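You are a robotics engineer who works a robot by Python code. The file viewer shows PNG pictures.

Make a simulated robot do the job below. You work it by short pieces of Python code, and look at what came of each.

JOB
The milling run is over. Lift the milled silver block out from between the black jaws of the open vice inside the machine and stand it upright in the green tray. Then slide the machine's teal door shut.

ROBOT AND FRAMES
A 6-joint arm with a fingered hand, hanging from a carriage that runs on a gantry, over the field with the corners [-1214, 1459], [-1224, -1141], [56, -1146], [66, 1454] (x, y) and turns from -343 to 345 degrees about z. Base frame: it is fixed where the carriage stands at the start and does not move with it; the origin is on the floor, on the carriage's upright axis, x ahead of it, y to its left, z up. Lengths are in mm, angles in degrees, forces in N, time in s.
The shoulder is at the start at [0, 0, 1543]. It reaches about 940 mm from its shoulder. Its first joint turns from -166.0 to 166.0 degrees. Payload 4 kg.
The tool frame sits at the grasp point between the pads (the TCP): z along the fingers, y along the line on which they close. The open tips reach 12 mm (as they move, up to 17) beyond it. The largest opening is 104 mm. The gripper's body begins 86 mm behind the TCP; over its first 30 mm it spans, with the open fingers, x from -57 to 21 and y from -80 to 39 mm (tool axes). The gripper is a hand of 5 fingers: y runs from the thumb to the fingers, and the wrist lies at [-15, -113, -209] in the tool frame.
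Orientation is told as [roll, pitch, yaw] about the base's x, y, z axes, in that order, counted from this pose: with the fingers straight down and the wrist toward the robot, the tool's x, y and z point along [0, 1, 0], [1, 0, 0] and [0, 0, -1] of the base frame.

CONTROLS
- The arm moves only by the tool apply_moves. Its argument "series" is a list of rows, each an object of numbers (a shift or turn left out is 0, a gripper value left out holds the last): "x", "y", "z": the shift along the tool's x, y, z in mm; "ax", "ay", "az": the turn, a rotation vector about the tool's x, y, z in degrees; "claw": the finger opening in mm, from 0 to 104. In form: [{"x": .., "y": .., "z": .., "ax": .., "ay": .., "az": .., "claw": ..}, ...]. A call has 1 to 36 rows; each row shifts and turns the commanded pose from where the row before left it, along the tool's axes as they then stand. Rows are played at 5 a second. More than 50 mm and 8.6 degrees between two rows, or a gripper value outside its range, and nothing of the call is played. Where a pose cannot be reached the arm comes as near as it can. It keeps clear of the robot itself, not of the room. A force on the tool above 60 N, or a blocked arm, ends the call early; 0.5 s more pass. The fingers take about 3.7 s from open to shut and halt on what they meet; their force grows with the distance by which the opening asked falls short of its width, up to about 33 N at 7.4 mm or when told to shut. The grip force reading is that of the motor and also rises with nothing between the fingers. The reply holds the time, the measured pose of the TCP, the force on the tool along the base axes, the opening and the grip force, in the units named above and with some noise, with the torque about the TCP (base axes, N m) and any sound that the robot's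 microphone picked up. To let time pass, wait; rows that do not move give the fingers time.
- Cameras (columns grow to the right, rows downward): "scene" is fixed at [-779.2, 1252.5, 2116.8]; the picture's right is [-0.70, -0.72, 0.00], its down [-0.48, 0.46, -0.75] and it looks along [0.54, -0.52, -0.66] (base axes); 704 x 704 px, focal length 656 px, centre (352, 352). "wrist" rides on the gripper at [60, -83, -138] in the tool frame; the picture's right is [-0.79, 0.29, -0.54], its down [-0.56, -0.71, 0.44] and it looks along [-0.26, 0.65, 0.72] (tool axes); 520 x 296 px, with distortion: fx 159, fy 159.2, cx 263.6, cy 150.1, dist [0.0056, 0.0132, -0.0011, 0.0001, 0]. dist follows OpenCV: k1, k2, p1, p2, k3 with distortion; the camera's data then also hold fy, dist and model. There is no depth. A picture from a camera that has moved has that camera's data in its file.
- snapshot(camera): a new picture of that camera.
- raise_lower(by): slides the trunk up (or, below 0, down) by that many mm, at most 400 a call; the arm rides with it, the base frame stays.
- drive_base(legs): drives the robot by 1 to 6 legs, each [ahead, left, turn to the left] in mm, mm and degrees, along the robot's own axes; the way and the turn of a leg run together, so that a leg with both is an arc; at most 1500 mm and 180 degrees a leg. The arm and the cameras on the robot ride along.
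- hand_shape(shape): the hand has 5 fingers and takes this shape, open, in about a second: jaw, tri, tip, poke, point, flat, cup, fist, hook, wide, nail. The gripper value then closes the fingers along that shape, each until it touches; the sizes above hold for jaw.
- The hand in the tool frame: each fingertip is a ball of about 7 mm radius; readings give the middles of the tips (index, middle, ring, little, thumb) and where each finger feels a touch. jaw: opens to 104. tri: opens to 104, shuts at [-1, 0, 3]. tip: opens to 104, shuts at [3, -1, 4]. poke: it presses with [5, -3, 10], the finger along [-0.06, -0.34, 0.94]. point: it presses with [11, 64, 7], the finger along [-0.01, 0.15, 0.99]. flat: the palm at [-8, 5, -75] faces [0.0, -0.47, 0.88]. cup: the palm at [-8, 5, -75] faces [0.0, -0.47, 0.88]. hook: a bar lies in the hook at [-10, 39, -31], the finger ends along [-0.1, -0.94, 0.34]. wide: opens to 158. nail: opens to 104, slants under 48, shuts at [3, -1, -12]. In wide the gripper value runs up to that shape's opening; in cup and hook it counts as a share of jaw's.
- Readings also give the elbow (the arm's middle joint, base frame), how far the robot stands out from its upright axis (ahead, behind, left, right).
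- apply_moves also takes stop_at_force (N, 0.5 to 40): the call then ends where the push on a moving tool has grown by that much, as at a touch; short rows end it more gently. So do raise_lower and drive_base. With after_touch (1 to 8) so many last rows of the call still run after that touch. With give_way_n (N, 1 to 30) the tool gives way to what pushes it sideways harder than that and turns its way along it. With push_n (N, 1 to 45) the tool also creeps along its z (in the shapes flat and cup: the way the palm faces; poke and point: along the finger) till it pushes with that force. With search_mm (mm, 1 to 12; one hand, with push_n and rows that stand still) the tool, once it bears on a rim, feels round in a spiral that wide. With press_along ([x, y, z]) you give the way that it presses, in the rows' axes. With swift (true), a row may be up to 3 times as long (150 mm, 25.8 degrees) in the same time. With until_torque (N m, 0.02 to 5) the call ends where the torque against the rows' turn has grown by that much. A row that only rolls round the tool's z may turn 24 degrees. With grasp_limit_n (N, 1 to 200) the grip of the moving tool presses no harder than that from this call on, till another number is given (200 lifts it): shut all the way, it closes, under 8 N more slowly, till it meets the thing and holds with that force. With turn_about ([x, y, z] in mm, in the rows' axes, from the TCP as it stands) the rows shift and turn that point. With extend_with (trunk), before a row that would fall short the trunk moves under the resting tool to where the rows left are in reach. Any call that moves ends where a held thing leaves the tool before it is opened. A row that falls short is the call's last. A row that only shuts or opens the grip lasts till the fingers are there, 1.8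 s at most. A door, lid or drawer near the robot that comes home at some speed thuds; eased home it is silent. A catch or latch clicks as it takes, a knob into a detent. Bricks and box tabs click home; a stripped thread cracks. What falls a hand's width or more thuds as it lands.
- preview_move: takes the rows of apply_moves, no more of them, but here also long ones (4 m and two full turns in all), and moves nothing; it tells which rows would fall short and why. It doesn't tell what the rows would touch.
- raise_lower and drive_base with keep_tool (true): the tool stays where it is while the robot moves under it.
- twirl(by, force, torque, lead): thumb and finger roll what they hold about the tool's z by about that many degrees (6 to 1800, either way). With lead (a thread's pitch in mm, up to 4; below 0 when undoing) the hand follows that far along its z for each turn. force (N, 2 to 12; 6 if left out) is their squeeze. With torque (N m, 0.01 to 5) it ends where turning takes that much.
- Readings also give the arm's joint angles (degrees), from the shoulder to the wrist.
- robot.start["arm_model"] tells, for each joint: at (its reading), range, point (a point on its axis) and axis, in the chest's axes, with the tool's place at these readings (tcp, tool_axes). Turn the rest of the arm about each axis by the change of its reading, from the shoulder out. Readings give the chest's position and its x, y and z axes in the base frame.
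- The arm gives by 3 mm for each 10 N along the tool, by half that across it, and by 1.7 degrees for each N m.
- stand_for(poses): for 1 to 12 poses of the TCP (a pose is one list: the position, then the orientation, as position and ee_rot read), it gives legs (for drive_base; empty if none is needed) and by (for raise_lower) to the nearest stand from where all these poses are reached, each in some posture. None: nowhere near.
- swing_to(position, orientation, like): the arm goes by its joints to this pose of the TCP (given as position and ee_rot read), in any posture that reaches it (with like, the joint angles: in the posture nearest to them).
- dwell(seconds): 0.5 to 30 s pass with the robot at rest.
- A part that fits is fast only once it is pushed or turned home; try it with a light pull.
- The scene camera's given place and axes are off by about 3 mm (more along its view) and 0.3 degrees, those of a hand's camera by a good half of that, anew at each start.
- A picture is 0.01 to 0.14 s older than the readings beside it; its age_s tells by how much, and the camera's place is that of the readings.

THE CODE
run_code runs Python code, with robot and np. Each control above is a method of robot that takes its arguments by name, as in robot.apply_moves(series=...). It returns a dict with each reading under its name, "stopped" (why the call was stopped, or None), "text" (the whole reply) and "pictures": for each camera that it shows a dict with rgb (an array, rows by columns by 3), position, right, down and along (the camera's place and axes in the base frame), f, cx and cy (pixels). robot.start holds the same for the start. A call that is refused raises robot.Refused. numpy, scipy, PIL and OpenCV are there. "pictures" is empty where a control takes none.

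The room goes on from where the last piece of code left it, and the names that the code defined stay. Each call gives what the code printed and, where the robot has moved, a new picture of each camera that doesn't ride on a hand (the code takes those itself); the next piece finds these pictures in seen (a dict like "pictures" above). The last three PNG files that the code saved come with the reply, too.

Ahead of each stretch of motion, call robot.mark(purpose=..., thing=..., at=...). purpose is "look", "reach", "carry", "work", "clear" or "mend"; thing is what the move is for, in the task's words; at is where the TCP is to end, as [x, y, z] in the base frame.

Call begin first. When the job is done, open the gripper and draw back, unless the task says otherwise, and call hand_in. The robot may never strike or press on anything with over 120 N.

Request:
begin()

```text
The code runs in /workdir/runs/start0.
time: 0.0
position: [454.2, 188.4, 980.3]
ee_rot: [-0.1, 0.0, 0.0]
ft_force: [-0.4, 0.0, -0.5]
torque: [0.0, -0.02, 0.0]
width: 103.9
grasp_force: 0.0
shape: jaw
fingertips: [[10.8, 57.8, 2.4], [-10.2, 59.3, 4.1], [-30.7, 58.9, 0.3], [-55.6, 55.0, -17.6], [-0.1, -58.3, 2.0]]
joint angles: [-35.5, 5.9, 0.0, 94.5, 46.0, -61.0, -12.5]
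elbow: [62.2, 43.3, 1172.9]
trunk travel left (down, up): [-493.0, 105.0]
robot x, y, heading: [0.5, 0.9, 0.1]
stands out: [530.0, 99.0, 267.0, 99.0]
chest position: [-1.1, -0.2, 1541.8]
chest axes: [[1.0, 0.0, 0.0], [0.0, 1.0, 0.0], [0.0, 0.0, 1.0]]
at 0 s; pictures: scene
```

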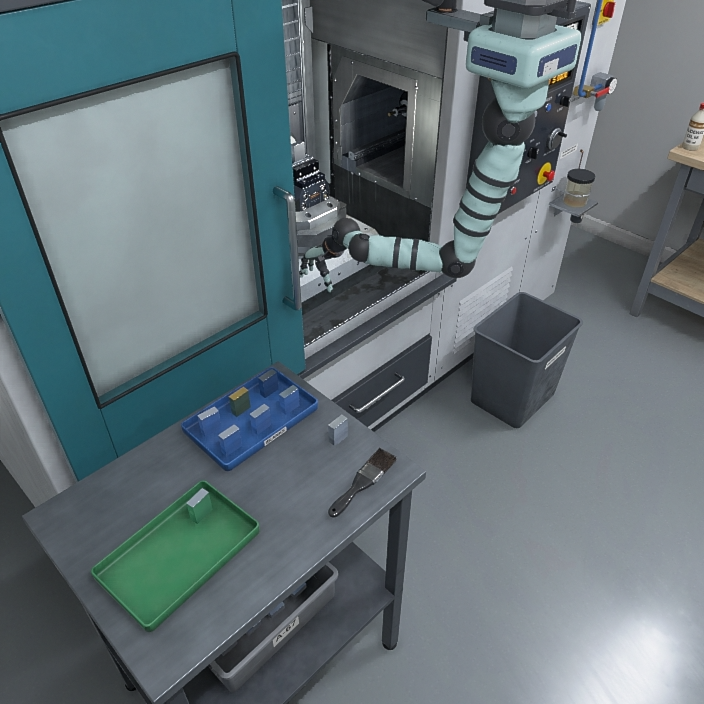

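```python
from PIL import Image
import json
print({k:v for k,v in robot.start.items() if k not in('pictures',)})
s=robot.snapshot(camera='scene'); w=robot.snapshot(camera='wrist')
for r in (s,w):
    for k,p in r['pictures'].items():
        print(k,{a:b for a,b in p.items() if a!='rgb'})
S0=s['pictures']['scene']; W0=w['pictures']['wrist']
Image.fromarray(S0['rgb']).crop((230,100,430,350)).resize((1000,1250),Image.LANCZOS).save('a.png')
Image.fromarray(W0['rgb']).resize((1560,888),Image.LANCZOS).save('b.png')
```

```text
{'stopped': None, 'text': 'time: 0.0\nposition: [454.2, 188.4, 980.3]\nee_rot: [-0.1, 0.0, 0.0]\nft_force: [-0.4, 0.0, -0.5]\ntorque: [0.0, -0.02, 0.0]\nwidth: 103.9\ngrasp_force: 0.0\nshape: jaw\nfingertips: [[10.8, 57.8, 2.4], [-10.2, 59.3, 4.1], [-30.7, 58.9, 0.3], [-55.6, 55.0, -17.6], [-0.1, -58.3, 2.0]]\njoint angles: [-35.5, 5.9, 0.0, 94.5, 46.0, -61.0, -12.5]\nelbow: [62.2, 43.3, 1172.9]\ntrunk travel left (down, up): [-493.0, 105.0]\nrobot x, y, heading: [0.5, 0.9, 0.1]\nstands out: [530.0, 99.0, 267.0, 99.0]\nchest position: [-1.1, -0.2, 1541.8]\nchest axes: [[1.0, 0.0, 0.0], [0.0, 1.0, 0.0], [0.0, 0.0, 1.0]]', 'time': 0.0, 'position': [454.2, 188.4, 980.3], 'ee_rot': [-0.1, 0.0, 0.0], 'ft_force': [-0.4, 0.0, -0.5], 'torque': [0.0, -0.02, 0.0], 'width': 103.9, 'grasp_force': 0.0, 'shape': 'jaw', 'fingertips': [[10.8, 57.8, 2.4], [-10.2, 59.3, 4.1], [-30.7, 58.9, 0.3], [-55.6, 55.0, -17.6], [-0.1, -58.3, 2.0]], 'joint angles': [-35.5, 5.9, 0.0, 94.5, 46.0, -61.0, -12.5], 'elbow': [62.2, 43.3, 1172.9], 'trunk travel left (down, up)': [-493.0, 105.0], 'robot x, y, heading': [0.5, 0.9, 0.1], 'stands out': [530.0, 99.0, 267.0, 99.0], 'chest position': [-1.1, -0.2, 1541.8], 'chest axes': [[1.0, 0.0, 0.0], [0.0, 1.0, 0.0], [0.0, 0.0, 1.0]], 'arm_model':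 {'at': [-35.45, 5.93, 0.0, 94.51, 45.98, -60.96, -12.5], 'range': [[-164.0, 164.0], [-66.0, 124.0], [0.0, 0.0], [2.0, 147.0], [-84.0, 84.0], [-115.0, 115.0], [-172.0, 172.0]], 'point': [[0.0, 0.0, 102.8], [0.0, 0.0, 0.0], [9.5, 6.8, -112.1], [62.1, 44.2, -370.0], [264.6, 188.4, -362.3], [340.7, 173.6, -352.4], [382.9, 173.6, -408.3]], 'axis': [[0.0, 0.0, -1.0], [0.58, -0.8146, 0.0], [0.0, 0.0, 0.0], [0.58, -0.8146, 0.0], [0.1477, 0.1052, -0.9834], [-0.173, -0.9763, -0.1304], [0.6018, 0.0, -0.7986]], 'slides': [False, False, False, False, False, False, False], 'tcp': [454.2, 188.6, -561.7], 'tool_axes': [[0.0001, 1.0, 0.0001], [1.0, -0.0001, 0.0], [0.0, 0.0001, -1.0]]}}
scene {'position': array([-779.2, 1252.5, 2116.8]), 'right': array([-0.6978, -0.7163,  0.    ]), 'down': array([-0.4751,  0.4628, -0.7484]), 'along': array([ 0.5361, -0.5223, -0.6632]), 'f': 655.8, 'cx': 352.0, 'cy': 352.0, 'age_s': 0.066}
wrist {'position': array([ 370.9,  248.5, 1119.6]), 'right': array([ 0.2895, -0.7887,  0.5423]), 'down': array([-0.7062, -0.5584, -0.4353]), 'along': array([ 0.6462, -0.2569, -0.7186]), 'f': 159.0, 'cx': 263.6, 'cy': 150.1, 'fy': 159.2, 'dist': array([ 0.0056,  0.0132, -0.0011,  0.0001,  0.    ]), 'model': 'radial', 'age_s': 0.015}
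at 0 s; pictures: a.png, b.png
```

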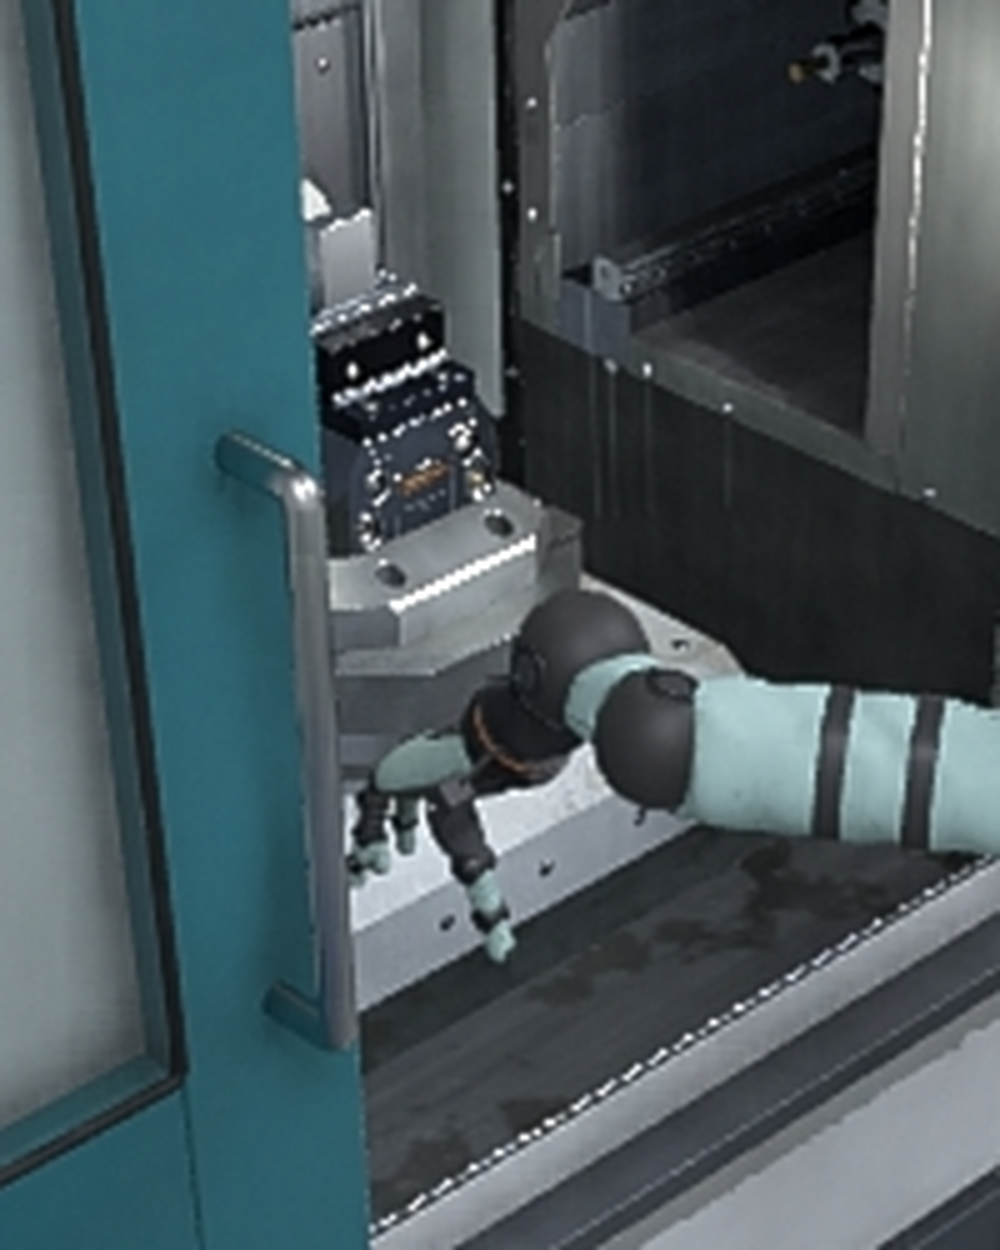

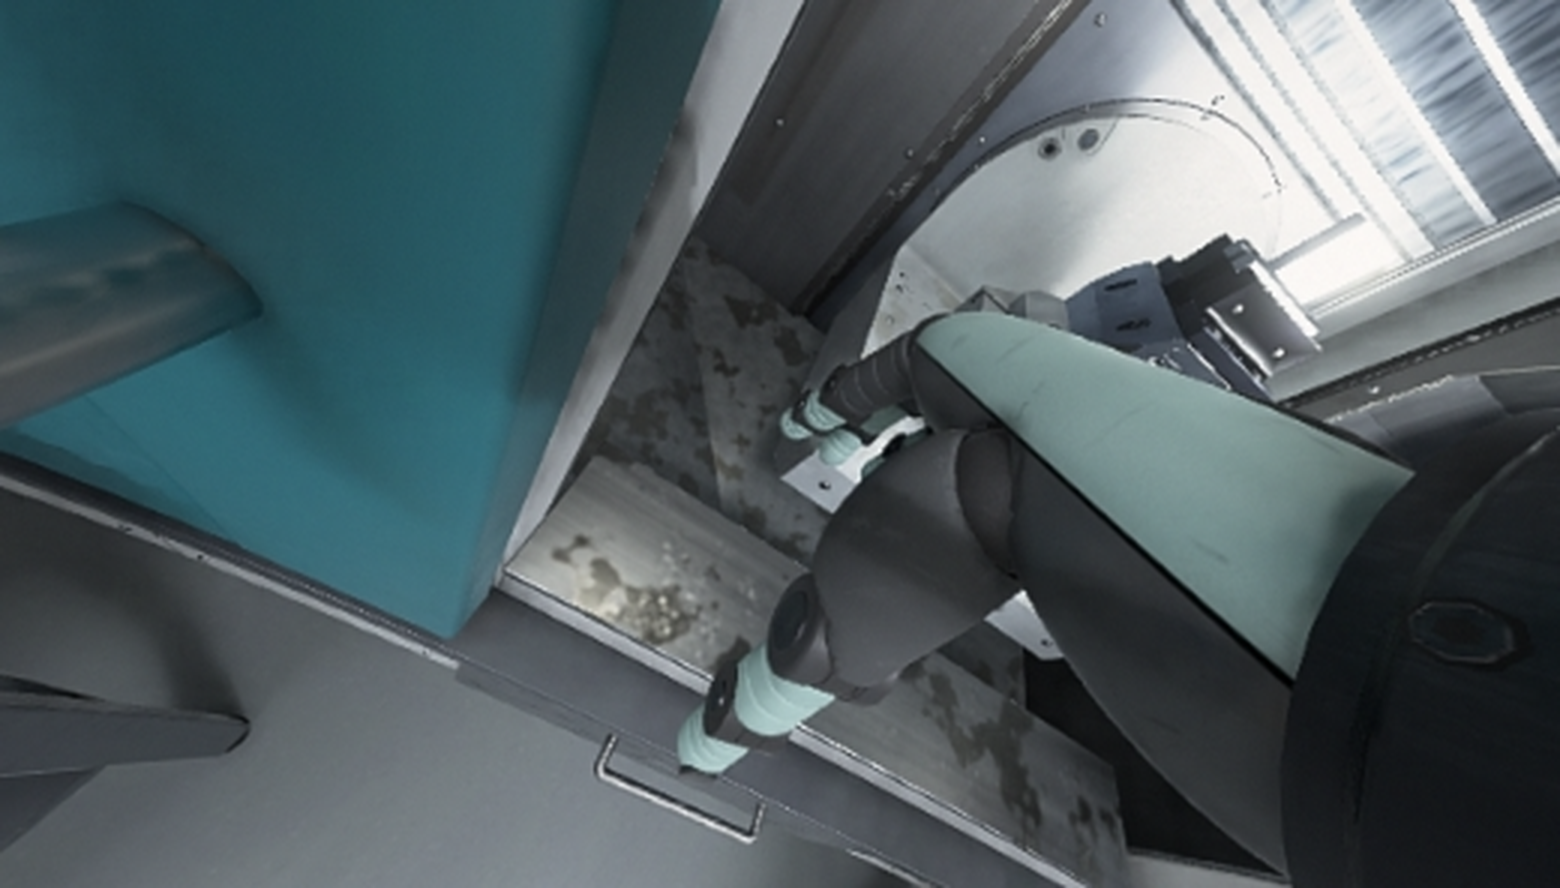

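```python
import cv2
from PIL import ImageDraw
from scipy.spatial.transform import Rotation as Rot
np.set_printoptions(precision=2,suppress=True,linewidth=160)
def snap(cam,n=4):
    ps=[robot.snapshot(camera=cam)['pictures'][cam] for i in range(n)]
    p=dict(ps[-1]); p['rgb']=np.mean([q['rgb'].astype(float) for q in ps],0).round().astype(np.uint8)
    for k in('position','right','down','along'): p[k]=np.mean([q[k] for q in ps],0)
    return p
def KD(p):
    K=np.array([[p['f'],0,p['cx']],[0,p.get('fy',p['f']),p['cy']],[0,0,1.]]); D=np.array(p.get('dist',np.zeros(5)),float); return K,D
def RC(p): return np.array([p['right'],p['down'],p['along']],float).T
def ray(p,u,v):
    K,D=KD(p)
    xy=cv2.undistortPointsIter(np.array([[[u,v]]],float),K,D,None,None,(3,100,1e-9))[0,0]
    d=RC(p)@np.array([xy[0],xy[1],1]); return np.array(p['position'],float),d/np.linalg.norm(d)
def proj(p,P):
    K,D=KD(p); Q=(np.atleast_2d(np.array(P,float))-p['position'])@RC(p)
    return cv2.projectPoints(Q,np.zeros(3),np.zeros(3),K,D)[0][:,0]
def onpl(p,u,v,ax,val):
    o,d=ray(p,u,v); return o+d*(val-o[ax])/d[ax]
def tri(*obs):
    A=np.zeros((3,3));b=np.zeros(3);rs=[ray(*o) for o in obs]
    for o,d in rs:
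        M=np.eye(3)-np.outer(d,d);A+=M;b+=M@o
    P=np.linalg.solve(A,b); return P,np.array([np.linalg.norm(np.cross(P-o,d)) for o,d in rs])
def zoom(p,box,s,fn,gamma=1.0,pts=None,lines=None,step=10):
    a=(255*(p['rgb']/255.)**gamma).astype(np.uint8)
    im=Image.fromarray(a).crop(box).resize(((box[2]-box[0])*s,(box[3]-box[1])*s),Image.BICUBIC); d=ImageDraw.Draw(im)
    f=lambda u,v:((u-box[0]+.5)*s,(v-box[1]+.5)*s)
    for u in range(-(-box[0]//step)*step,box[2],step):
        x=f(u,0)[0]; d.line([x,0,x,8],fill='yellow'); d.text((x+2,8),str(u),fill='yellow')
    for v in range(-(-box[1]//step)*step,box[3],step):
        y=f(0,v)[1]; d.line([0,y,8,y],fill='yellow'); d.text((10,y-5),str(v),fill='yellow')
    if pts is not None:
        for q in proj(p,pts):
            x,y=f(*q); d.ellipse([x-3,y-3,x+3,y+3],outline='red')
    if lines is not None:
        for A,B in lines:
            q=proj(p,np.linspace(A,B,8)); d.line([f(*t) for t in q],fill='red')
    im.save(fn)
S0=snap('scene',8);W0=snap('wrist',8)
zoom(S0,(270,125,360,235),12,'a.png',0.8)
zoom(W0,(340,55,470,145),11,'b.png',0.9)
zoom(S0,(70,350,430,650),4,'c.png',0.9,step=20)
```

```text
at 0 s; pictures: a.png, b.png, c.png
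```

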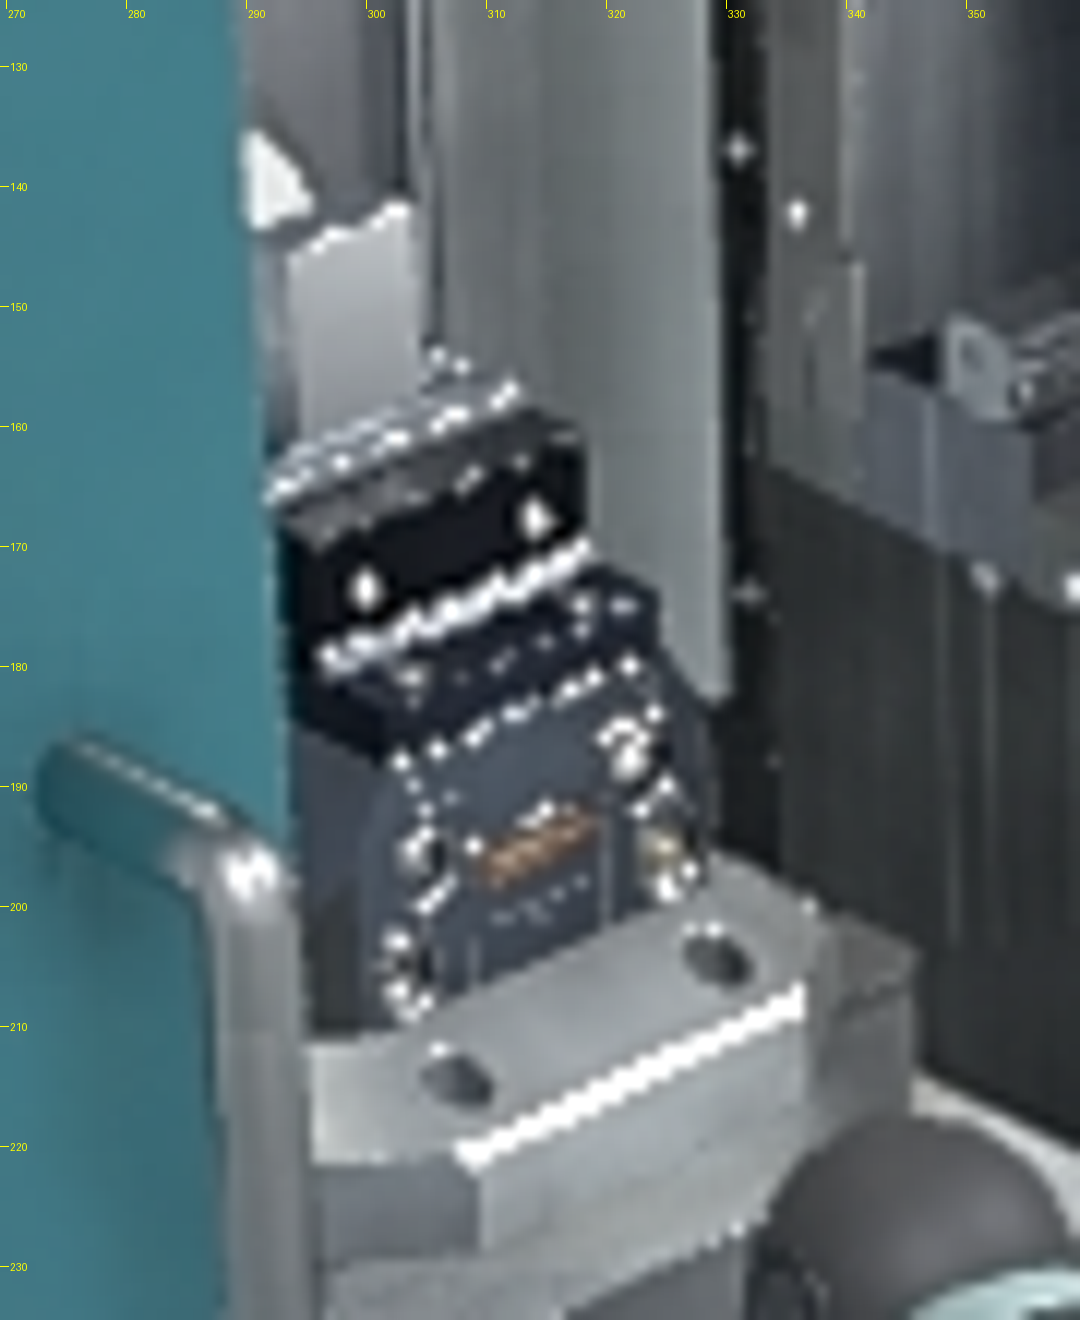

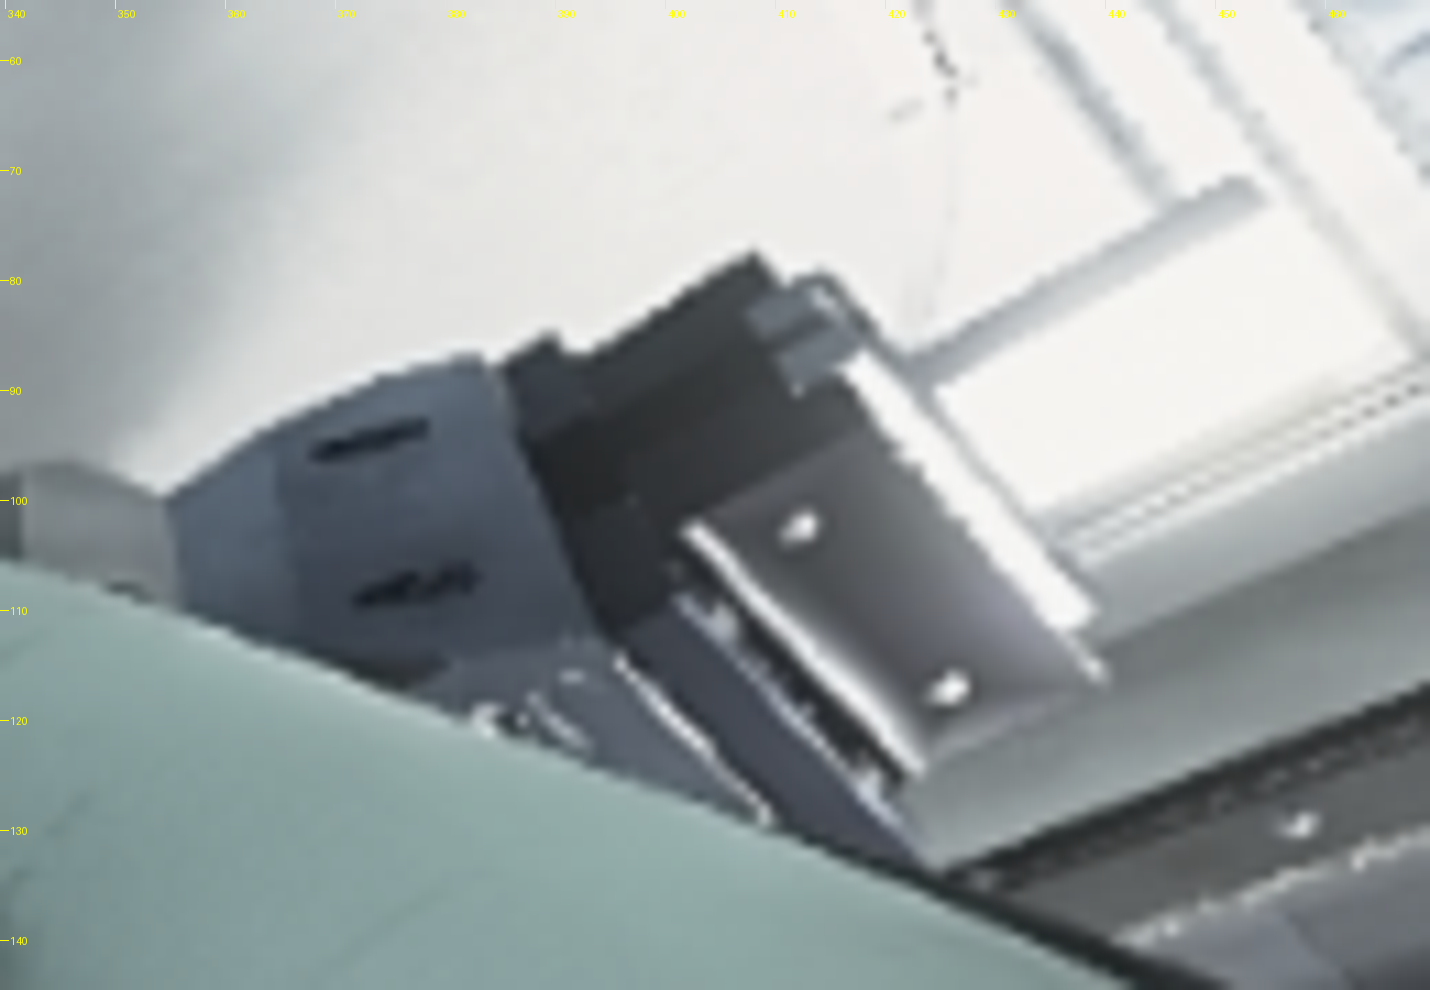

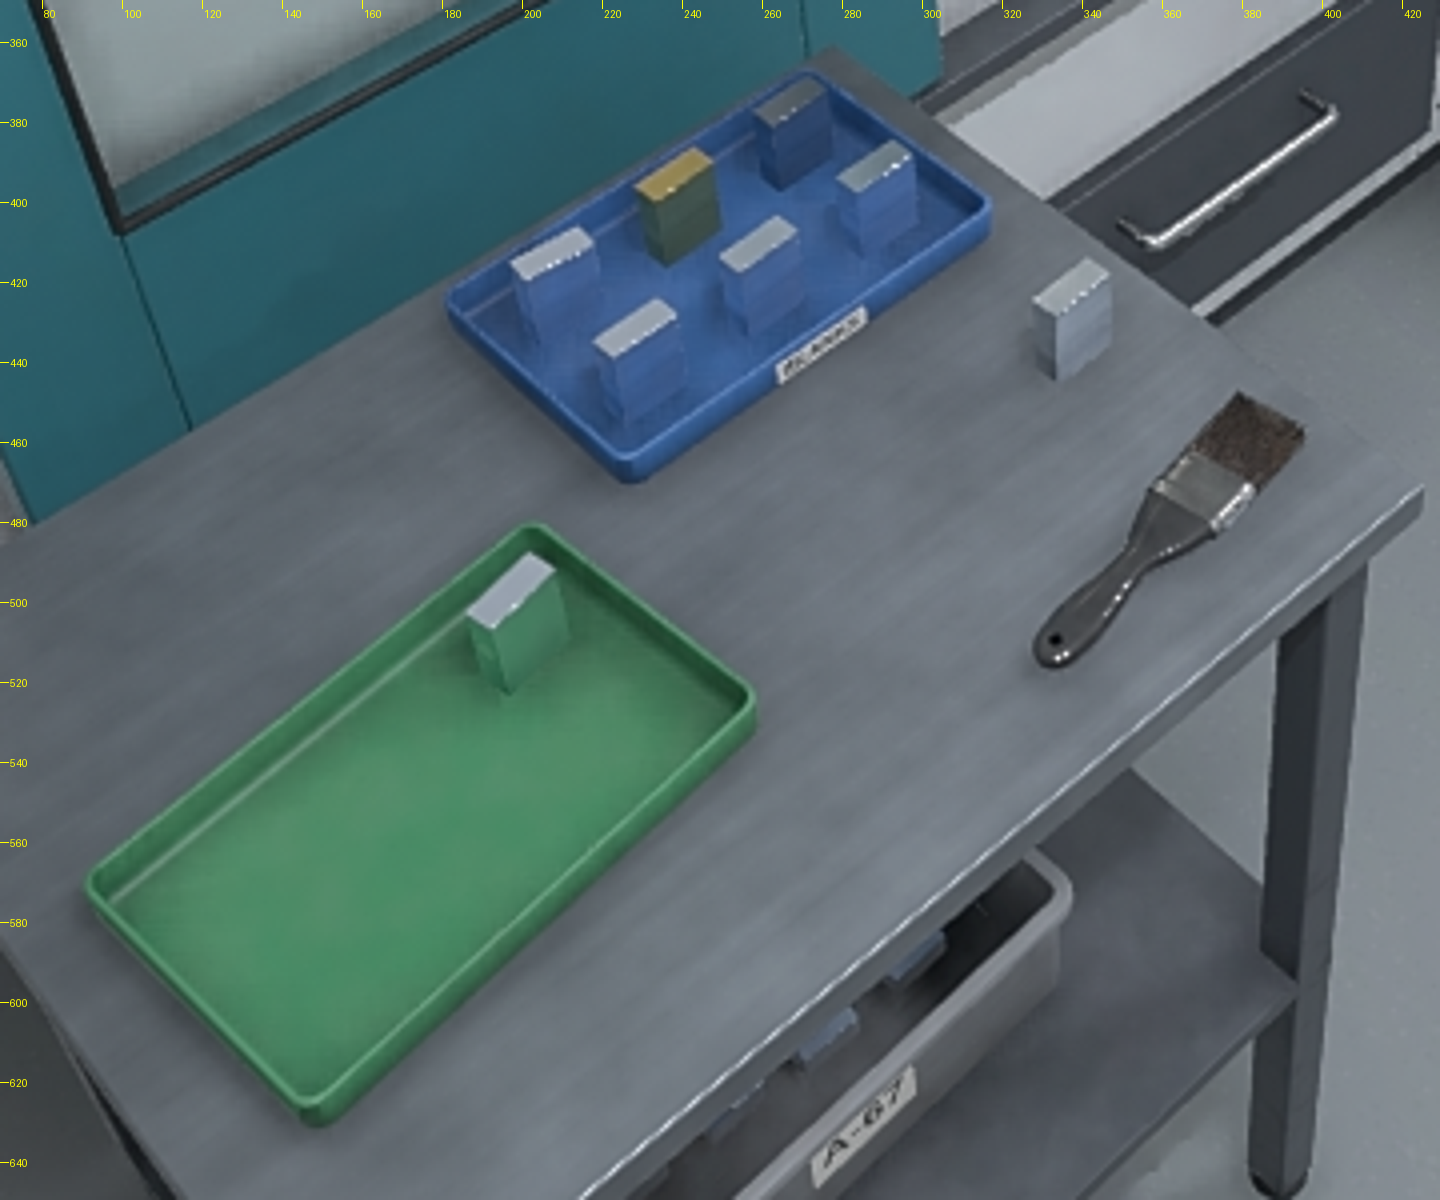

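```python
print('screwL',tri((S0,300,173.5),(W0,412.3,102.3)))
print('screwR',tri((S0,314,167.6),(W0,425.8,117)))
print('block top front left',tri((S0,293.5,145.5),(W0,455,73)))
print('block top front right',tri((S0,303.7,141.5),(W0,467,87)))
print('drawer handle L',tri((S0,357.5,410),(W0,199.5,256.5)))
print('drawer handle R',tri((S0,403,378),(W0,250,279)))
print('door bottom corner',tri((S0,304.5,372),(W0,150.5,212.5)))
print('handle lower root',tri((S0,285,300),(W0,63,84)))
zoom(W0,(0,0,260,296),5,'a.png',0.8,step=20)
zoom(S0,(250,160,480,400),5,'b.png',0.8,step=20)
zoom(S0,(250,0,630,240),4,'c.png',0.7,step=20)
```

```text
screwL (array([ 844.46,  -88.74, 1080.04]), array([6.88, 6.88]))
screwR (array([ 840.62, -149.2 , 1081.42]), array([6.18, 6.18]))
block top front left (array([ 889.22, -103.75, 1161.81]), array([6.8, 6.8]))
block top front right (array([ 884.54, -149.4 , 1162.87]), array([9.39, 9.39]))
drawer handle L (array([413.55,  53.1 , 330.83]), array([6.41, 6.41]))
drawer handle R (array([ 410.43, -193.32,  336.48]), array([6.48, 6.48]))
door bottom corner (array([433.93, 280.67, 658.8 ]), array([3.45, 3.45]))
handle lower root (array([429.56, 345.12, 989.73]), array([3.46, 3.46]))
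at 0 s; pictures: a.png, b.png, c.png
```

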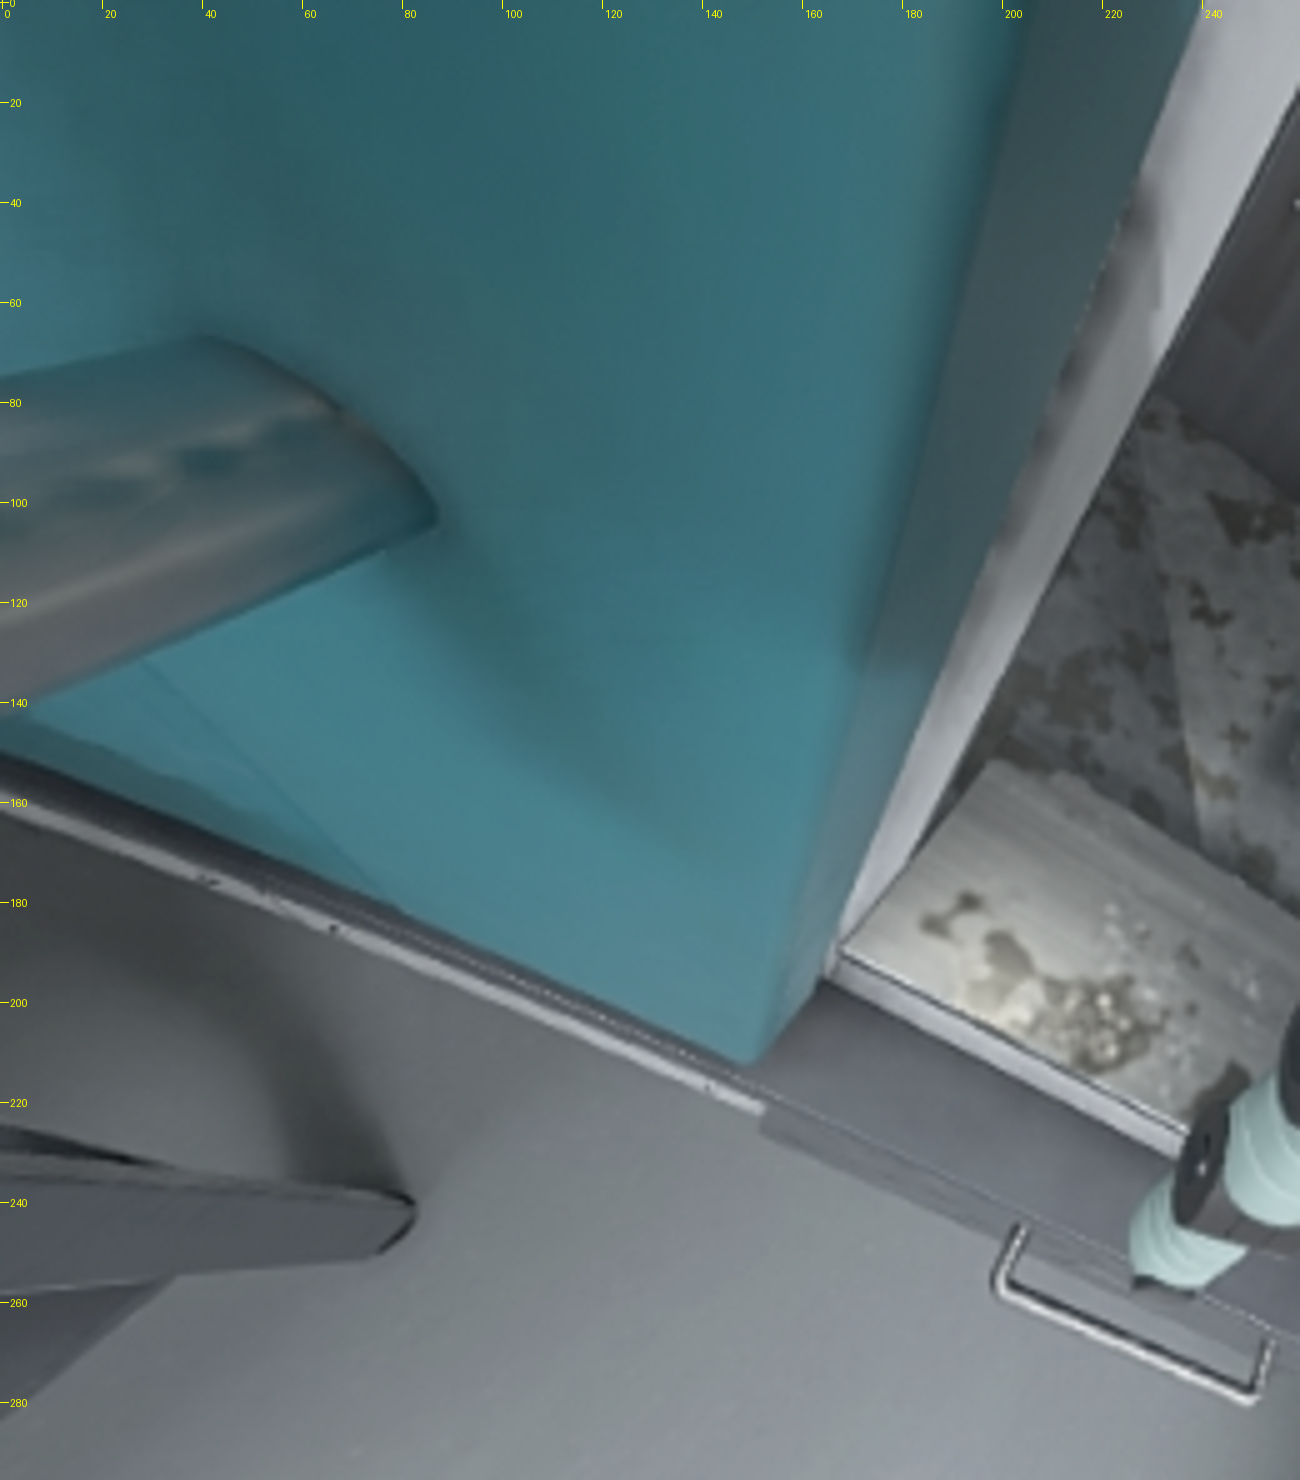

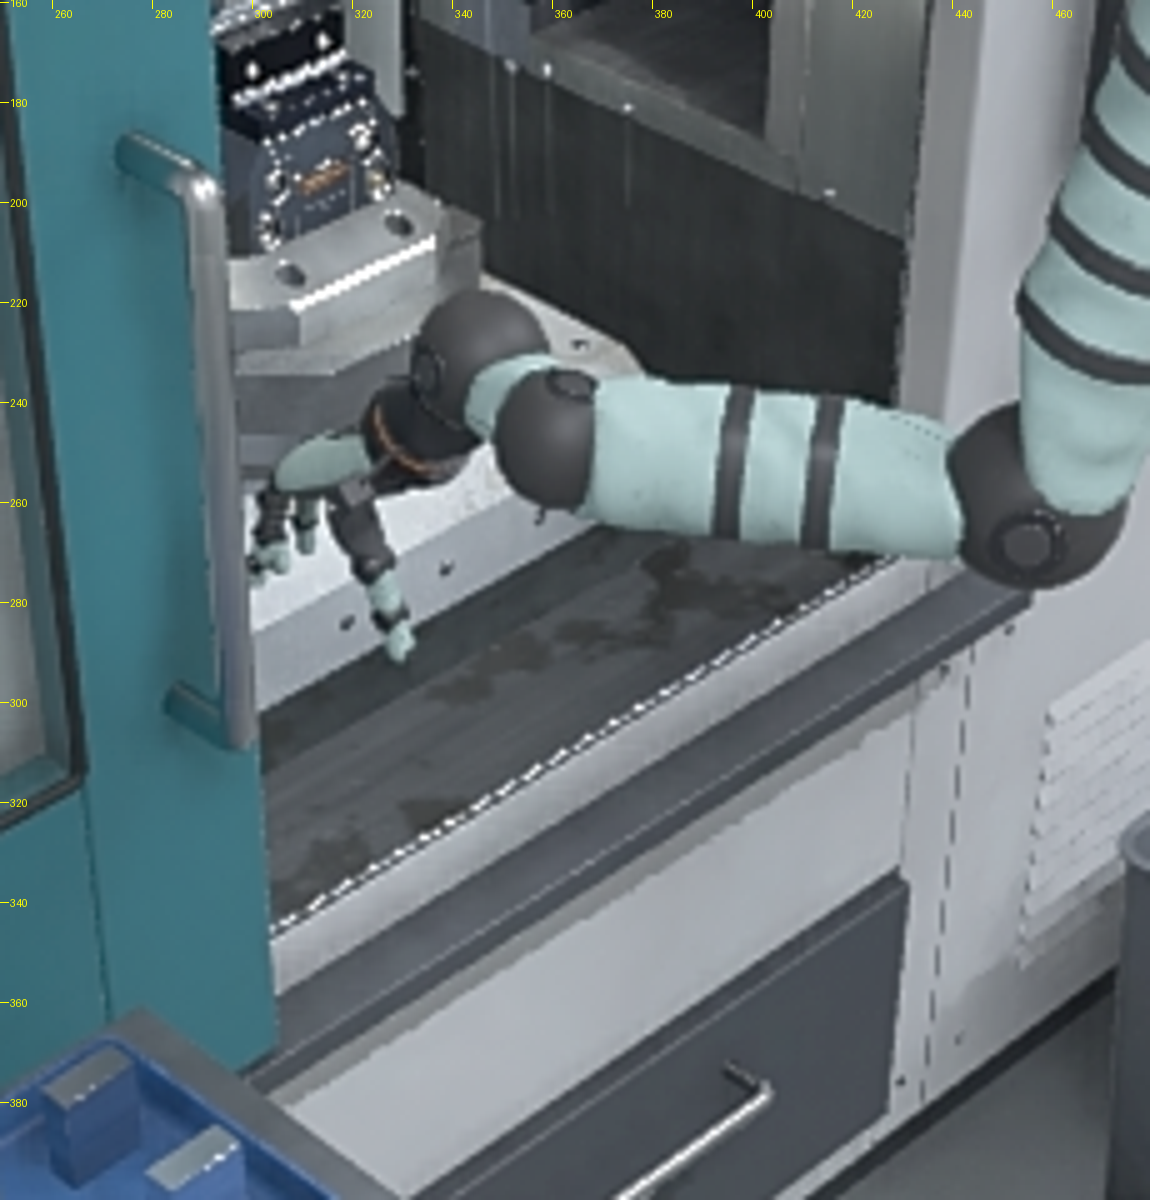

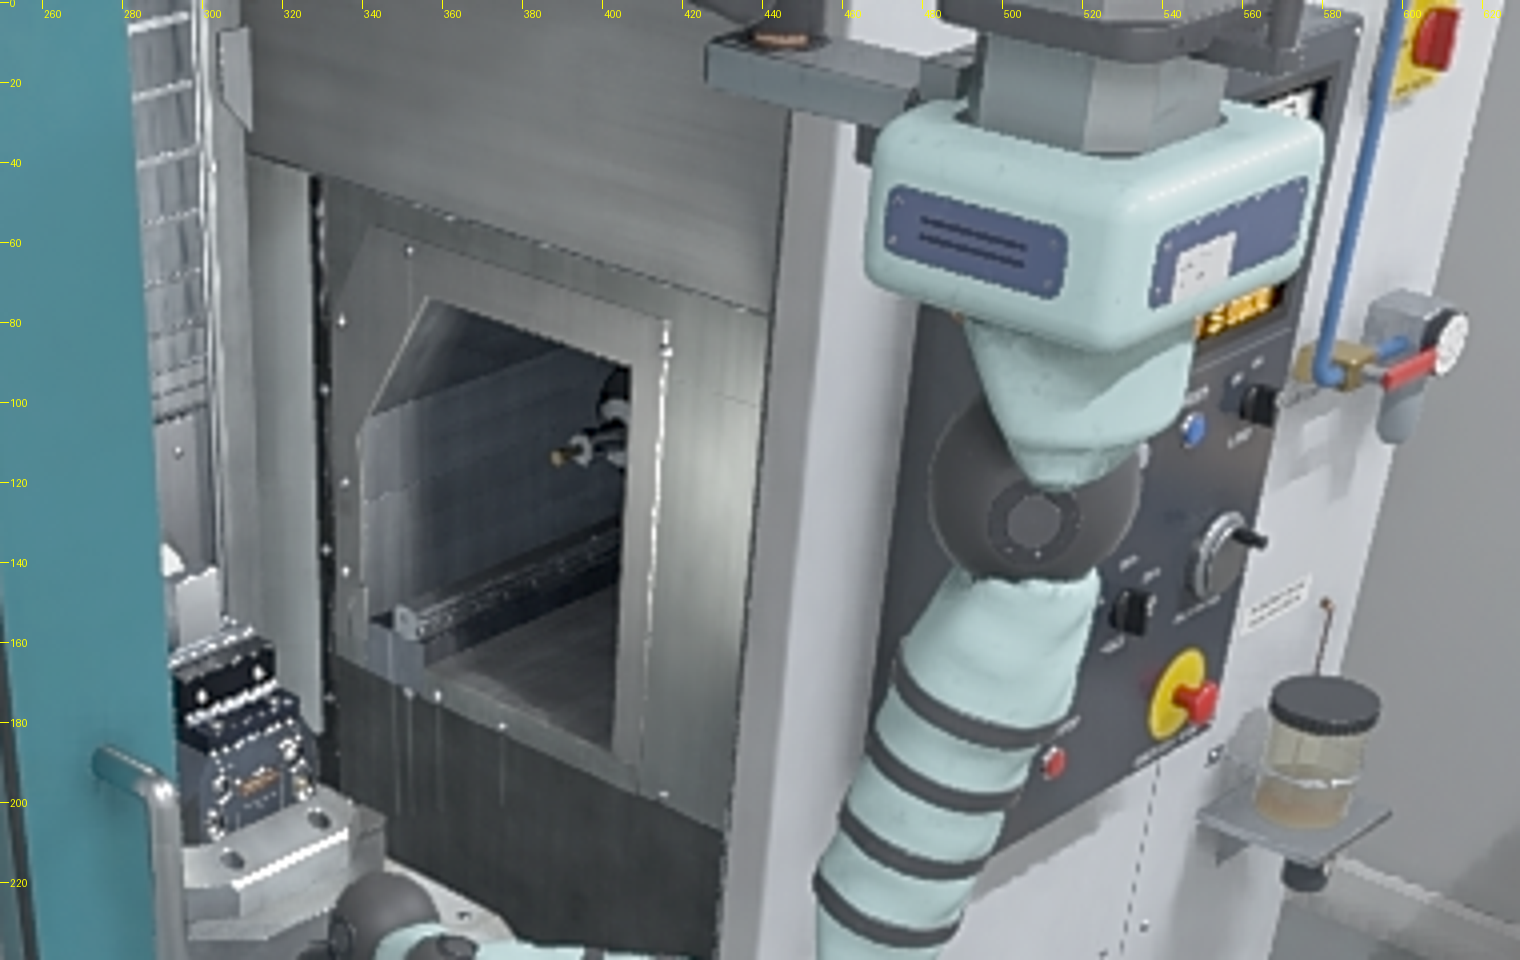

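```python
R0=np.array([[0,1,0],[1,0,0],[0,0,-1.]]).T
def Rof(rpy): return Rot.from_euler('xyz',rpy,degrees=True).as_matrix()@R0
def rpyof(R): return Rot.from_matrix(R@R0.T).as_euler('xyz',degrees=True)
st=robot.start
tips=np.array(st['position'])+np.array(st['fingertips'])@Rof(st['ee_rot']).T
print(proj(S0,tips)); print(proj(W0,tips)); print(proj(S0,[st['elbow'],st['chest position']]))
foot=onpl(S0,390,649,2,0); print('foot',foot)
for z in (750,800,850,900):
    print(z,[onpl(S0,*q,2,z)[:2] for q in [(425,471),(277,361),(23,516),(156,700)]])
print('foot2',onpl(W0,82,241,2,0))
print('sill line',[onpl(S0,*q,0,480) for q in [(304,346),(428,272)]])
print('rail',[onpl(S0,*q,2,655) for q in [(300,376),(455,279)]])
print('handle',[onpl(S0,*q,1,345) for q in [(275,189),(290,197),(297,306),(285,300)]])
print('door edge',[onpl(S0,*q,0,432) for q in [(281,0),(293,190),(304.5,372),(78,480)]])
for th in (0,-10,-15,-20,-25):
    print(th,robot.stand_for(poses=[[897,-125,1140,0,th,0],[897,-125,1200,0,th,0]]))
print(Rof([0,-15,0]))
```

```text
[[303.9  270.41]
 [308.77 267.93]
 [313.81 264.31]
 [320.46 256.76]
 [332.51 284.84]]
[[265.83 142.03]
 [277.75 150.82]
 [290.98 158.24]
 [313.94 165.4 ]
 [237.38 242.89]]
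[[459.09 254.91]
 [511.96 117.67]]
foot [-186.7  504.3    0. ]
750 [array([-142.48,  366.3 ]), array([457.53, 371.64]), array([ 454.2 , 1176.61]), array([-144.3 , 1171.76])]
800 [array([-165.77,  398.72]), array([412.29, 403.87]), array([ 409.08, 1179.39]), array([-167.53, 1174.72])]
850 [array([-189.06,  431.13]), array([367.05, 436.09]), array([ 363.96, 1182.17]), array([-190.75, 1177.67])]
900 [array([-212.36,  463.55]), array([321.81, 468.31]), array([ 318.84, 1184.94]), array([-213.98, 1180.62])]
foot2 [326.02 466.73   0.  ]
sill line [array([480.  , 243.25, 719.59]), array([ 480.  , -371.26,  713.53])]
rail [array([435.9, 303. , 655. ]), array([ 429.25, -477.58,  655.  ])]
handle [array([ 428.31,  345.  , 1334.04]), array([ 370.31,  345.  , 1334.25]), array([372.76, 345.  , 996.47]), array([425.77, 345.  , 988.8 ])]
door edge [array([ 432.  ,  283.77, 1751.34]), array([ 432.  ,  284.91, 1307.93]), array([432.  , 286.54, 664.54]), array([ 432.  , 1033.81,  783.05])]
0 {'stopped': None, 'text': 'legs: None\nby: None', 'legs': None, 'by': None, 'pictures': {}}
-10 {'stopped': None, 'text': 'legs: None\nby: None', 'legs': None, 'by': None, 'pictures': {}}
-15 {'stopped': None, 'text': 'legs: None\nby: None', 'legs': None, 'by': None, 'pictures': {}}
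-20 {'stopped': None, 'text': 'legs: [[56.7, -73.8, 0.0]]\nby: -200.0', 'legs': [[56.7, -73.8, 0.0]], 'by': -200.0, 'pictures': {}}
-25 {'stopped': None, 'text': 'legs: [[56.7, -73.8, 0.0]]\nby: -200.0', 'legs': [[56.7, -73.8, 0.0]], 'by': -200.0, 'pictures': {}}
[[ 0.    0.97  0.26]
 [ 1.    0.    0.  ]
 [ 0.    0.26 -0.97]]
at 0 s; pictures: scene
```

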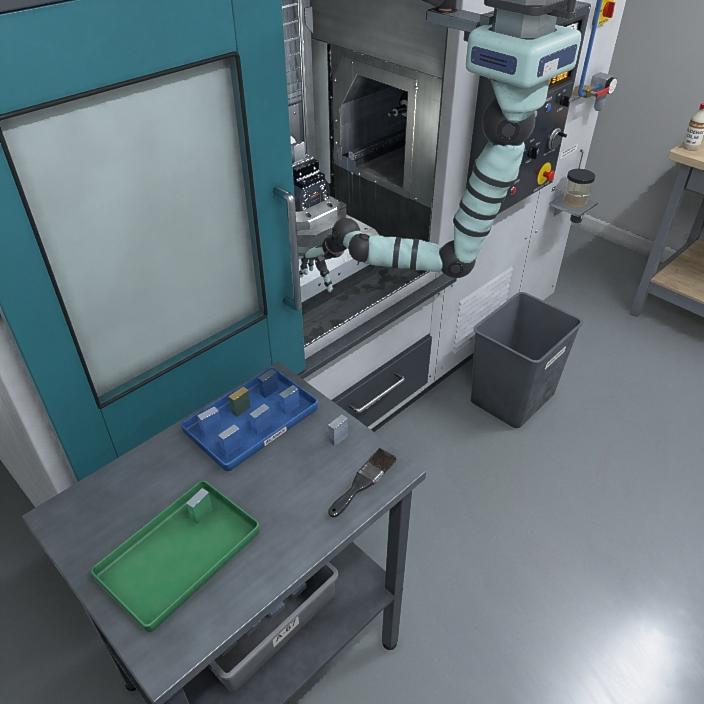

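```python
zoom(S0,(290,210,380,300),12,'a.png',0.8,pts=np.vstack([tips,np.array(st['arm_model']['point'])[4:]+st['chest position']]))
zoom(S0,(420,80,560,290),7,'b.png',0.6,pts=[st['elbow'],st['chest position']])
zoom(W0,(200,90,380,280),7,'c.png',0.7,pts=tips)
```

```text
at 0 s; pictures: a.png, b.png, c.png
```

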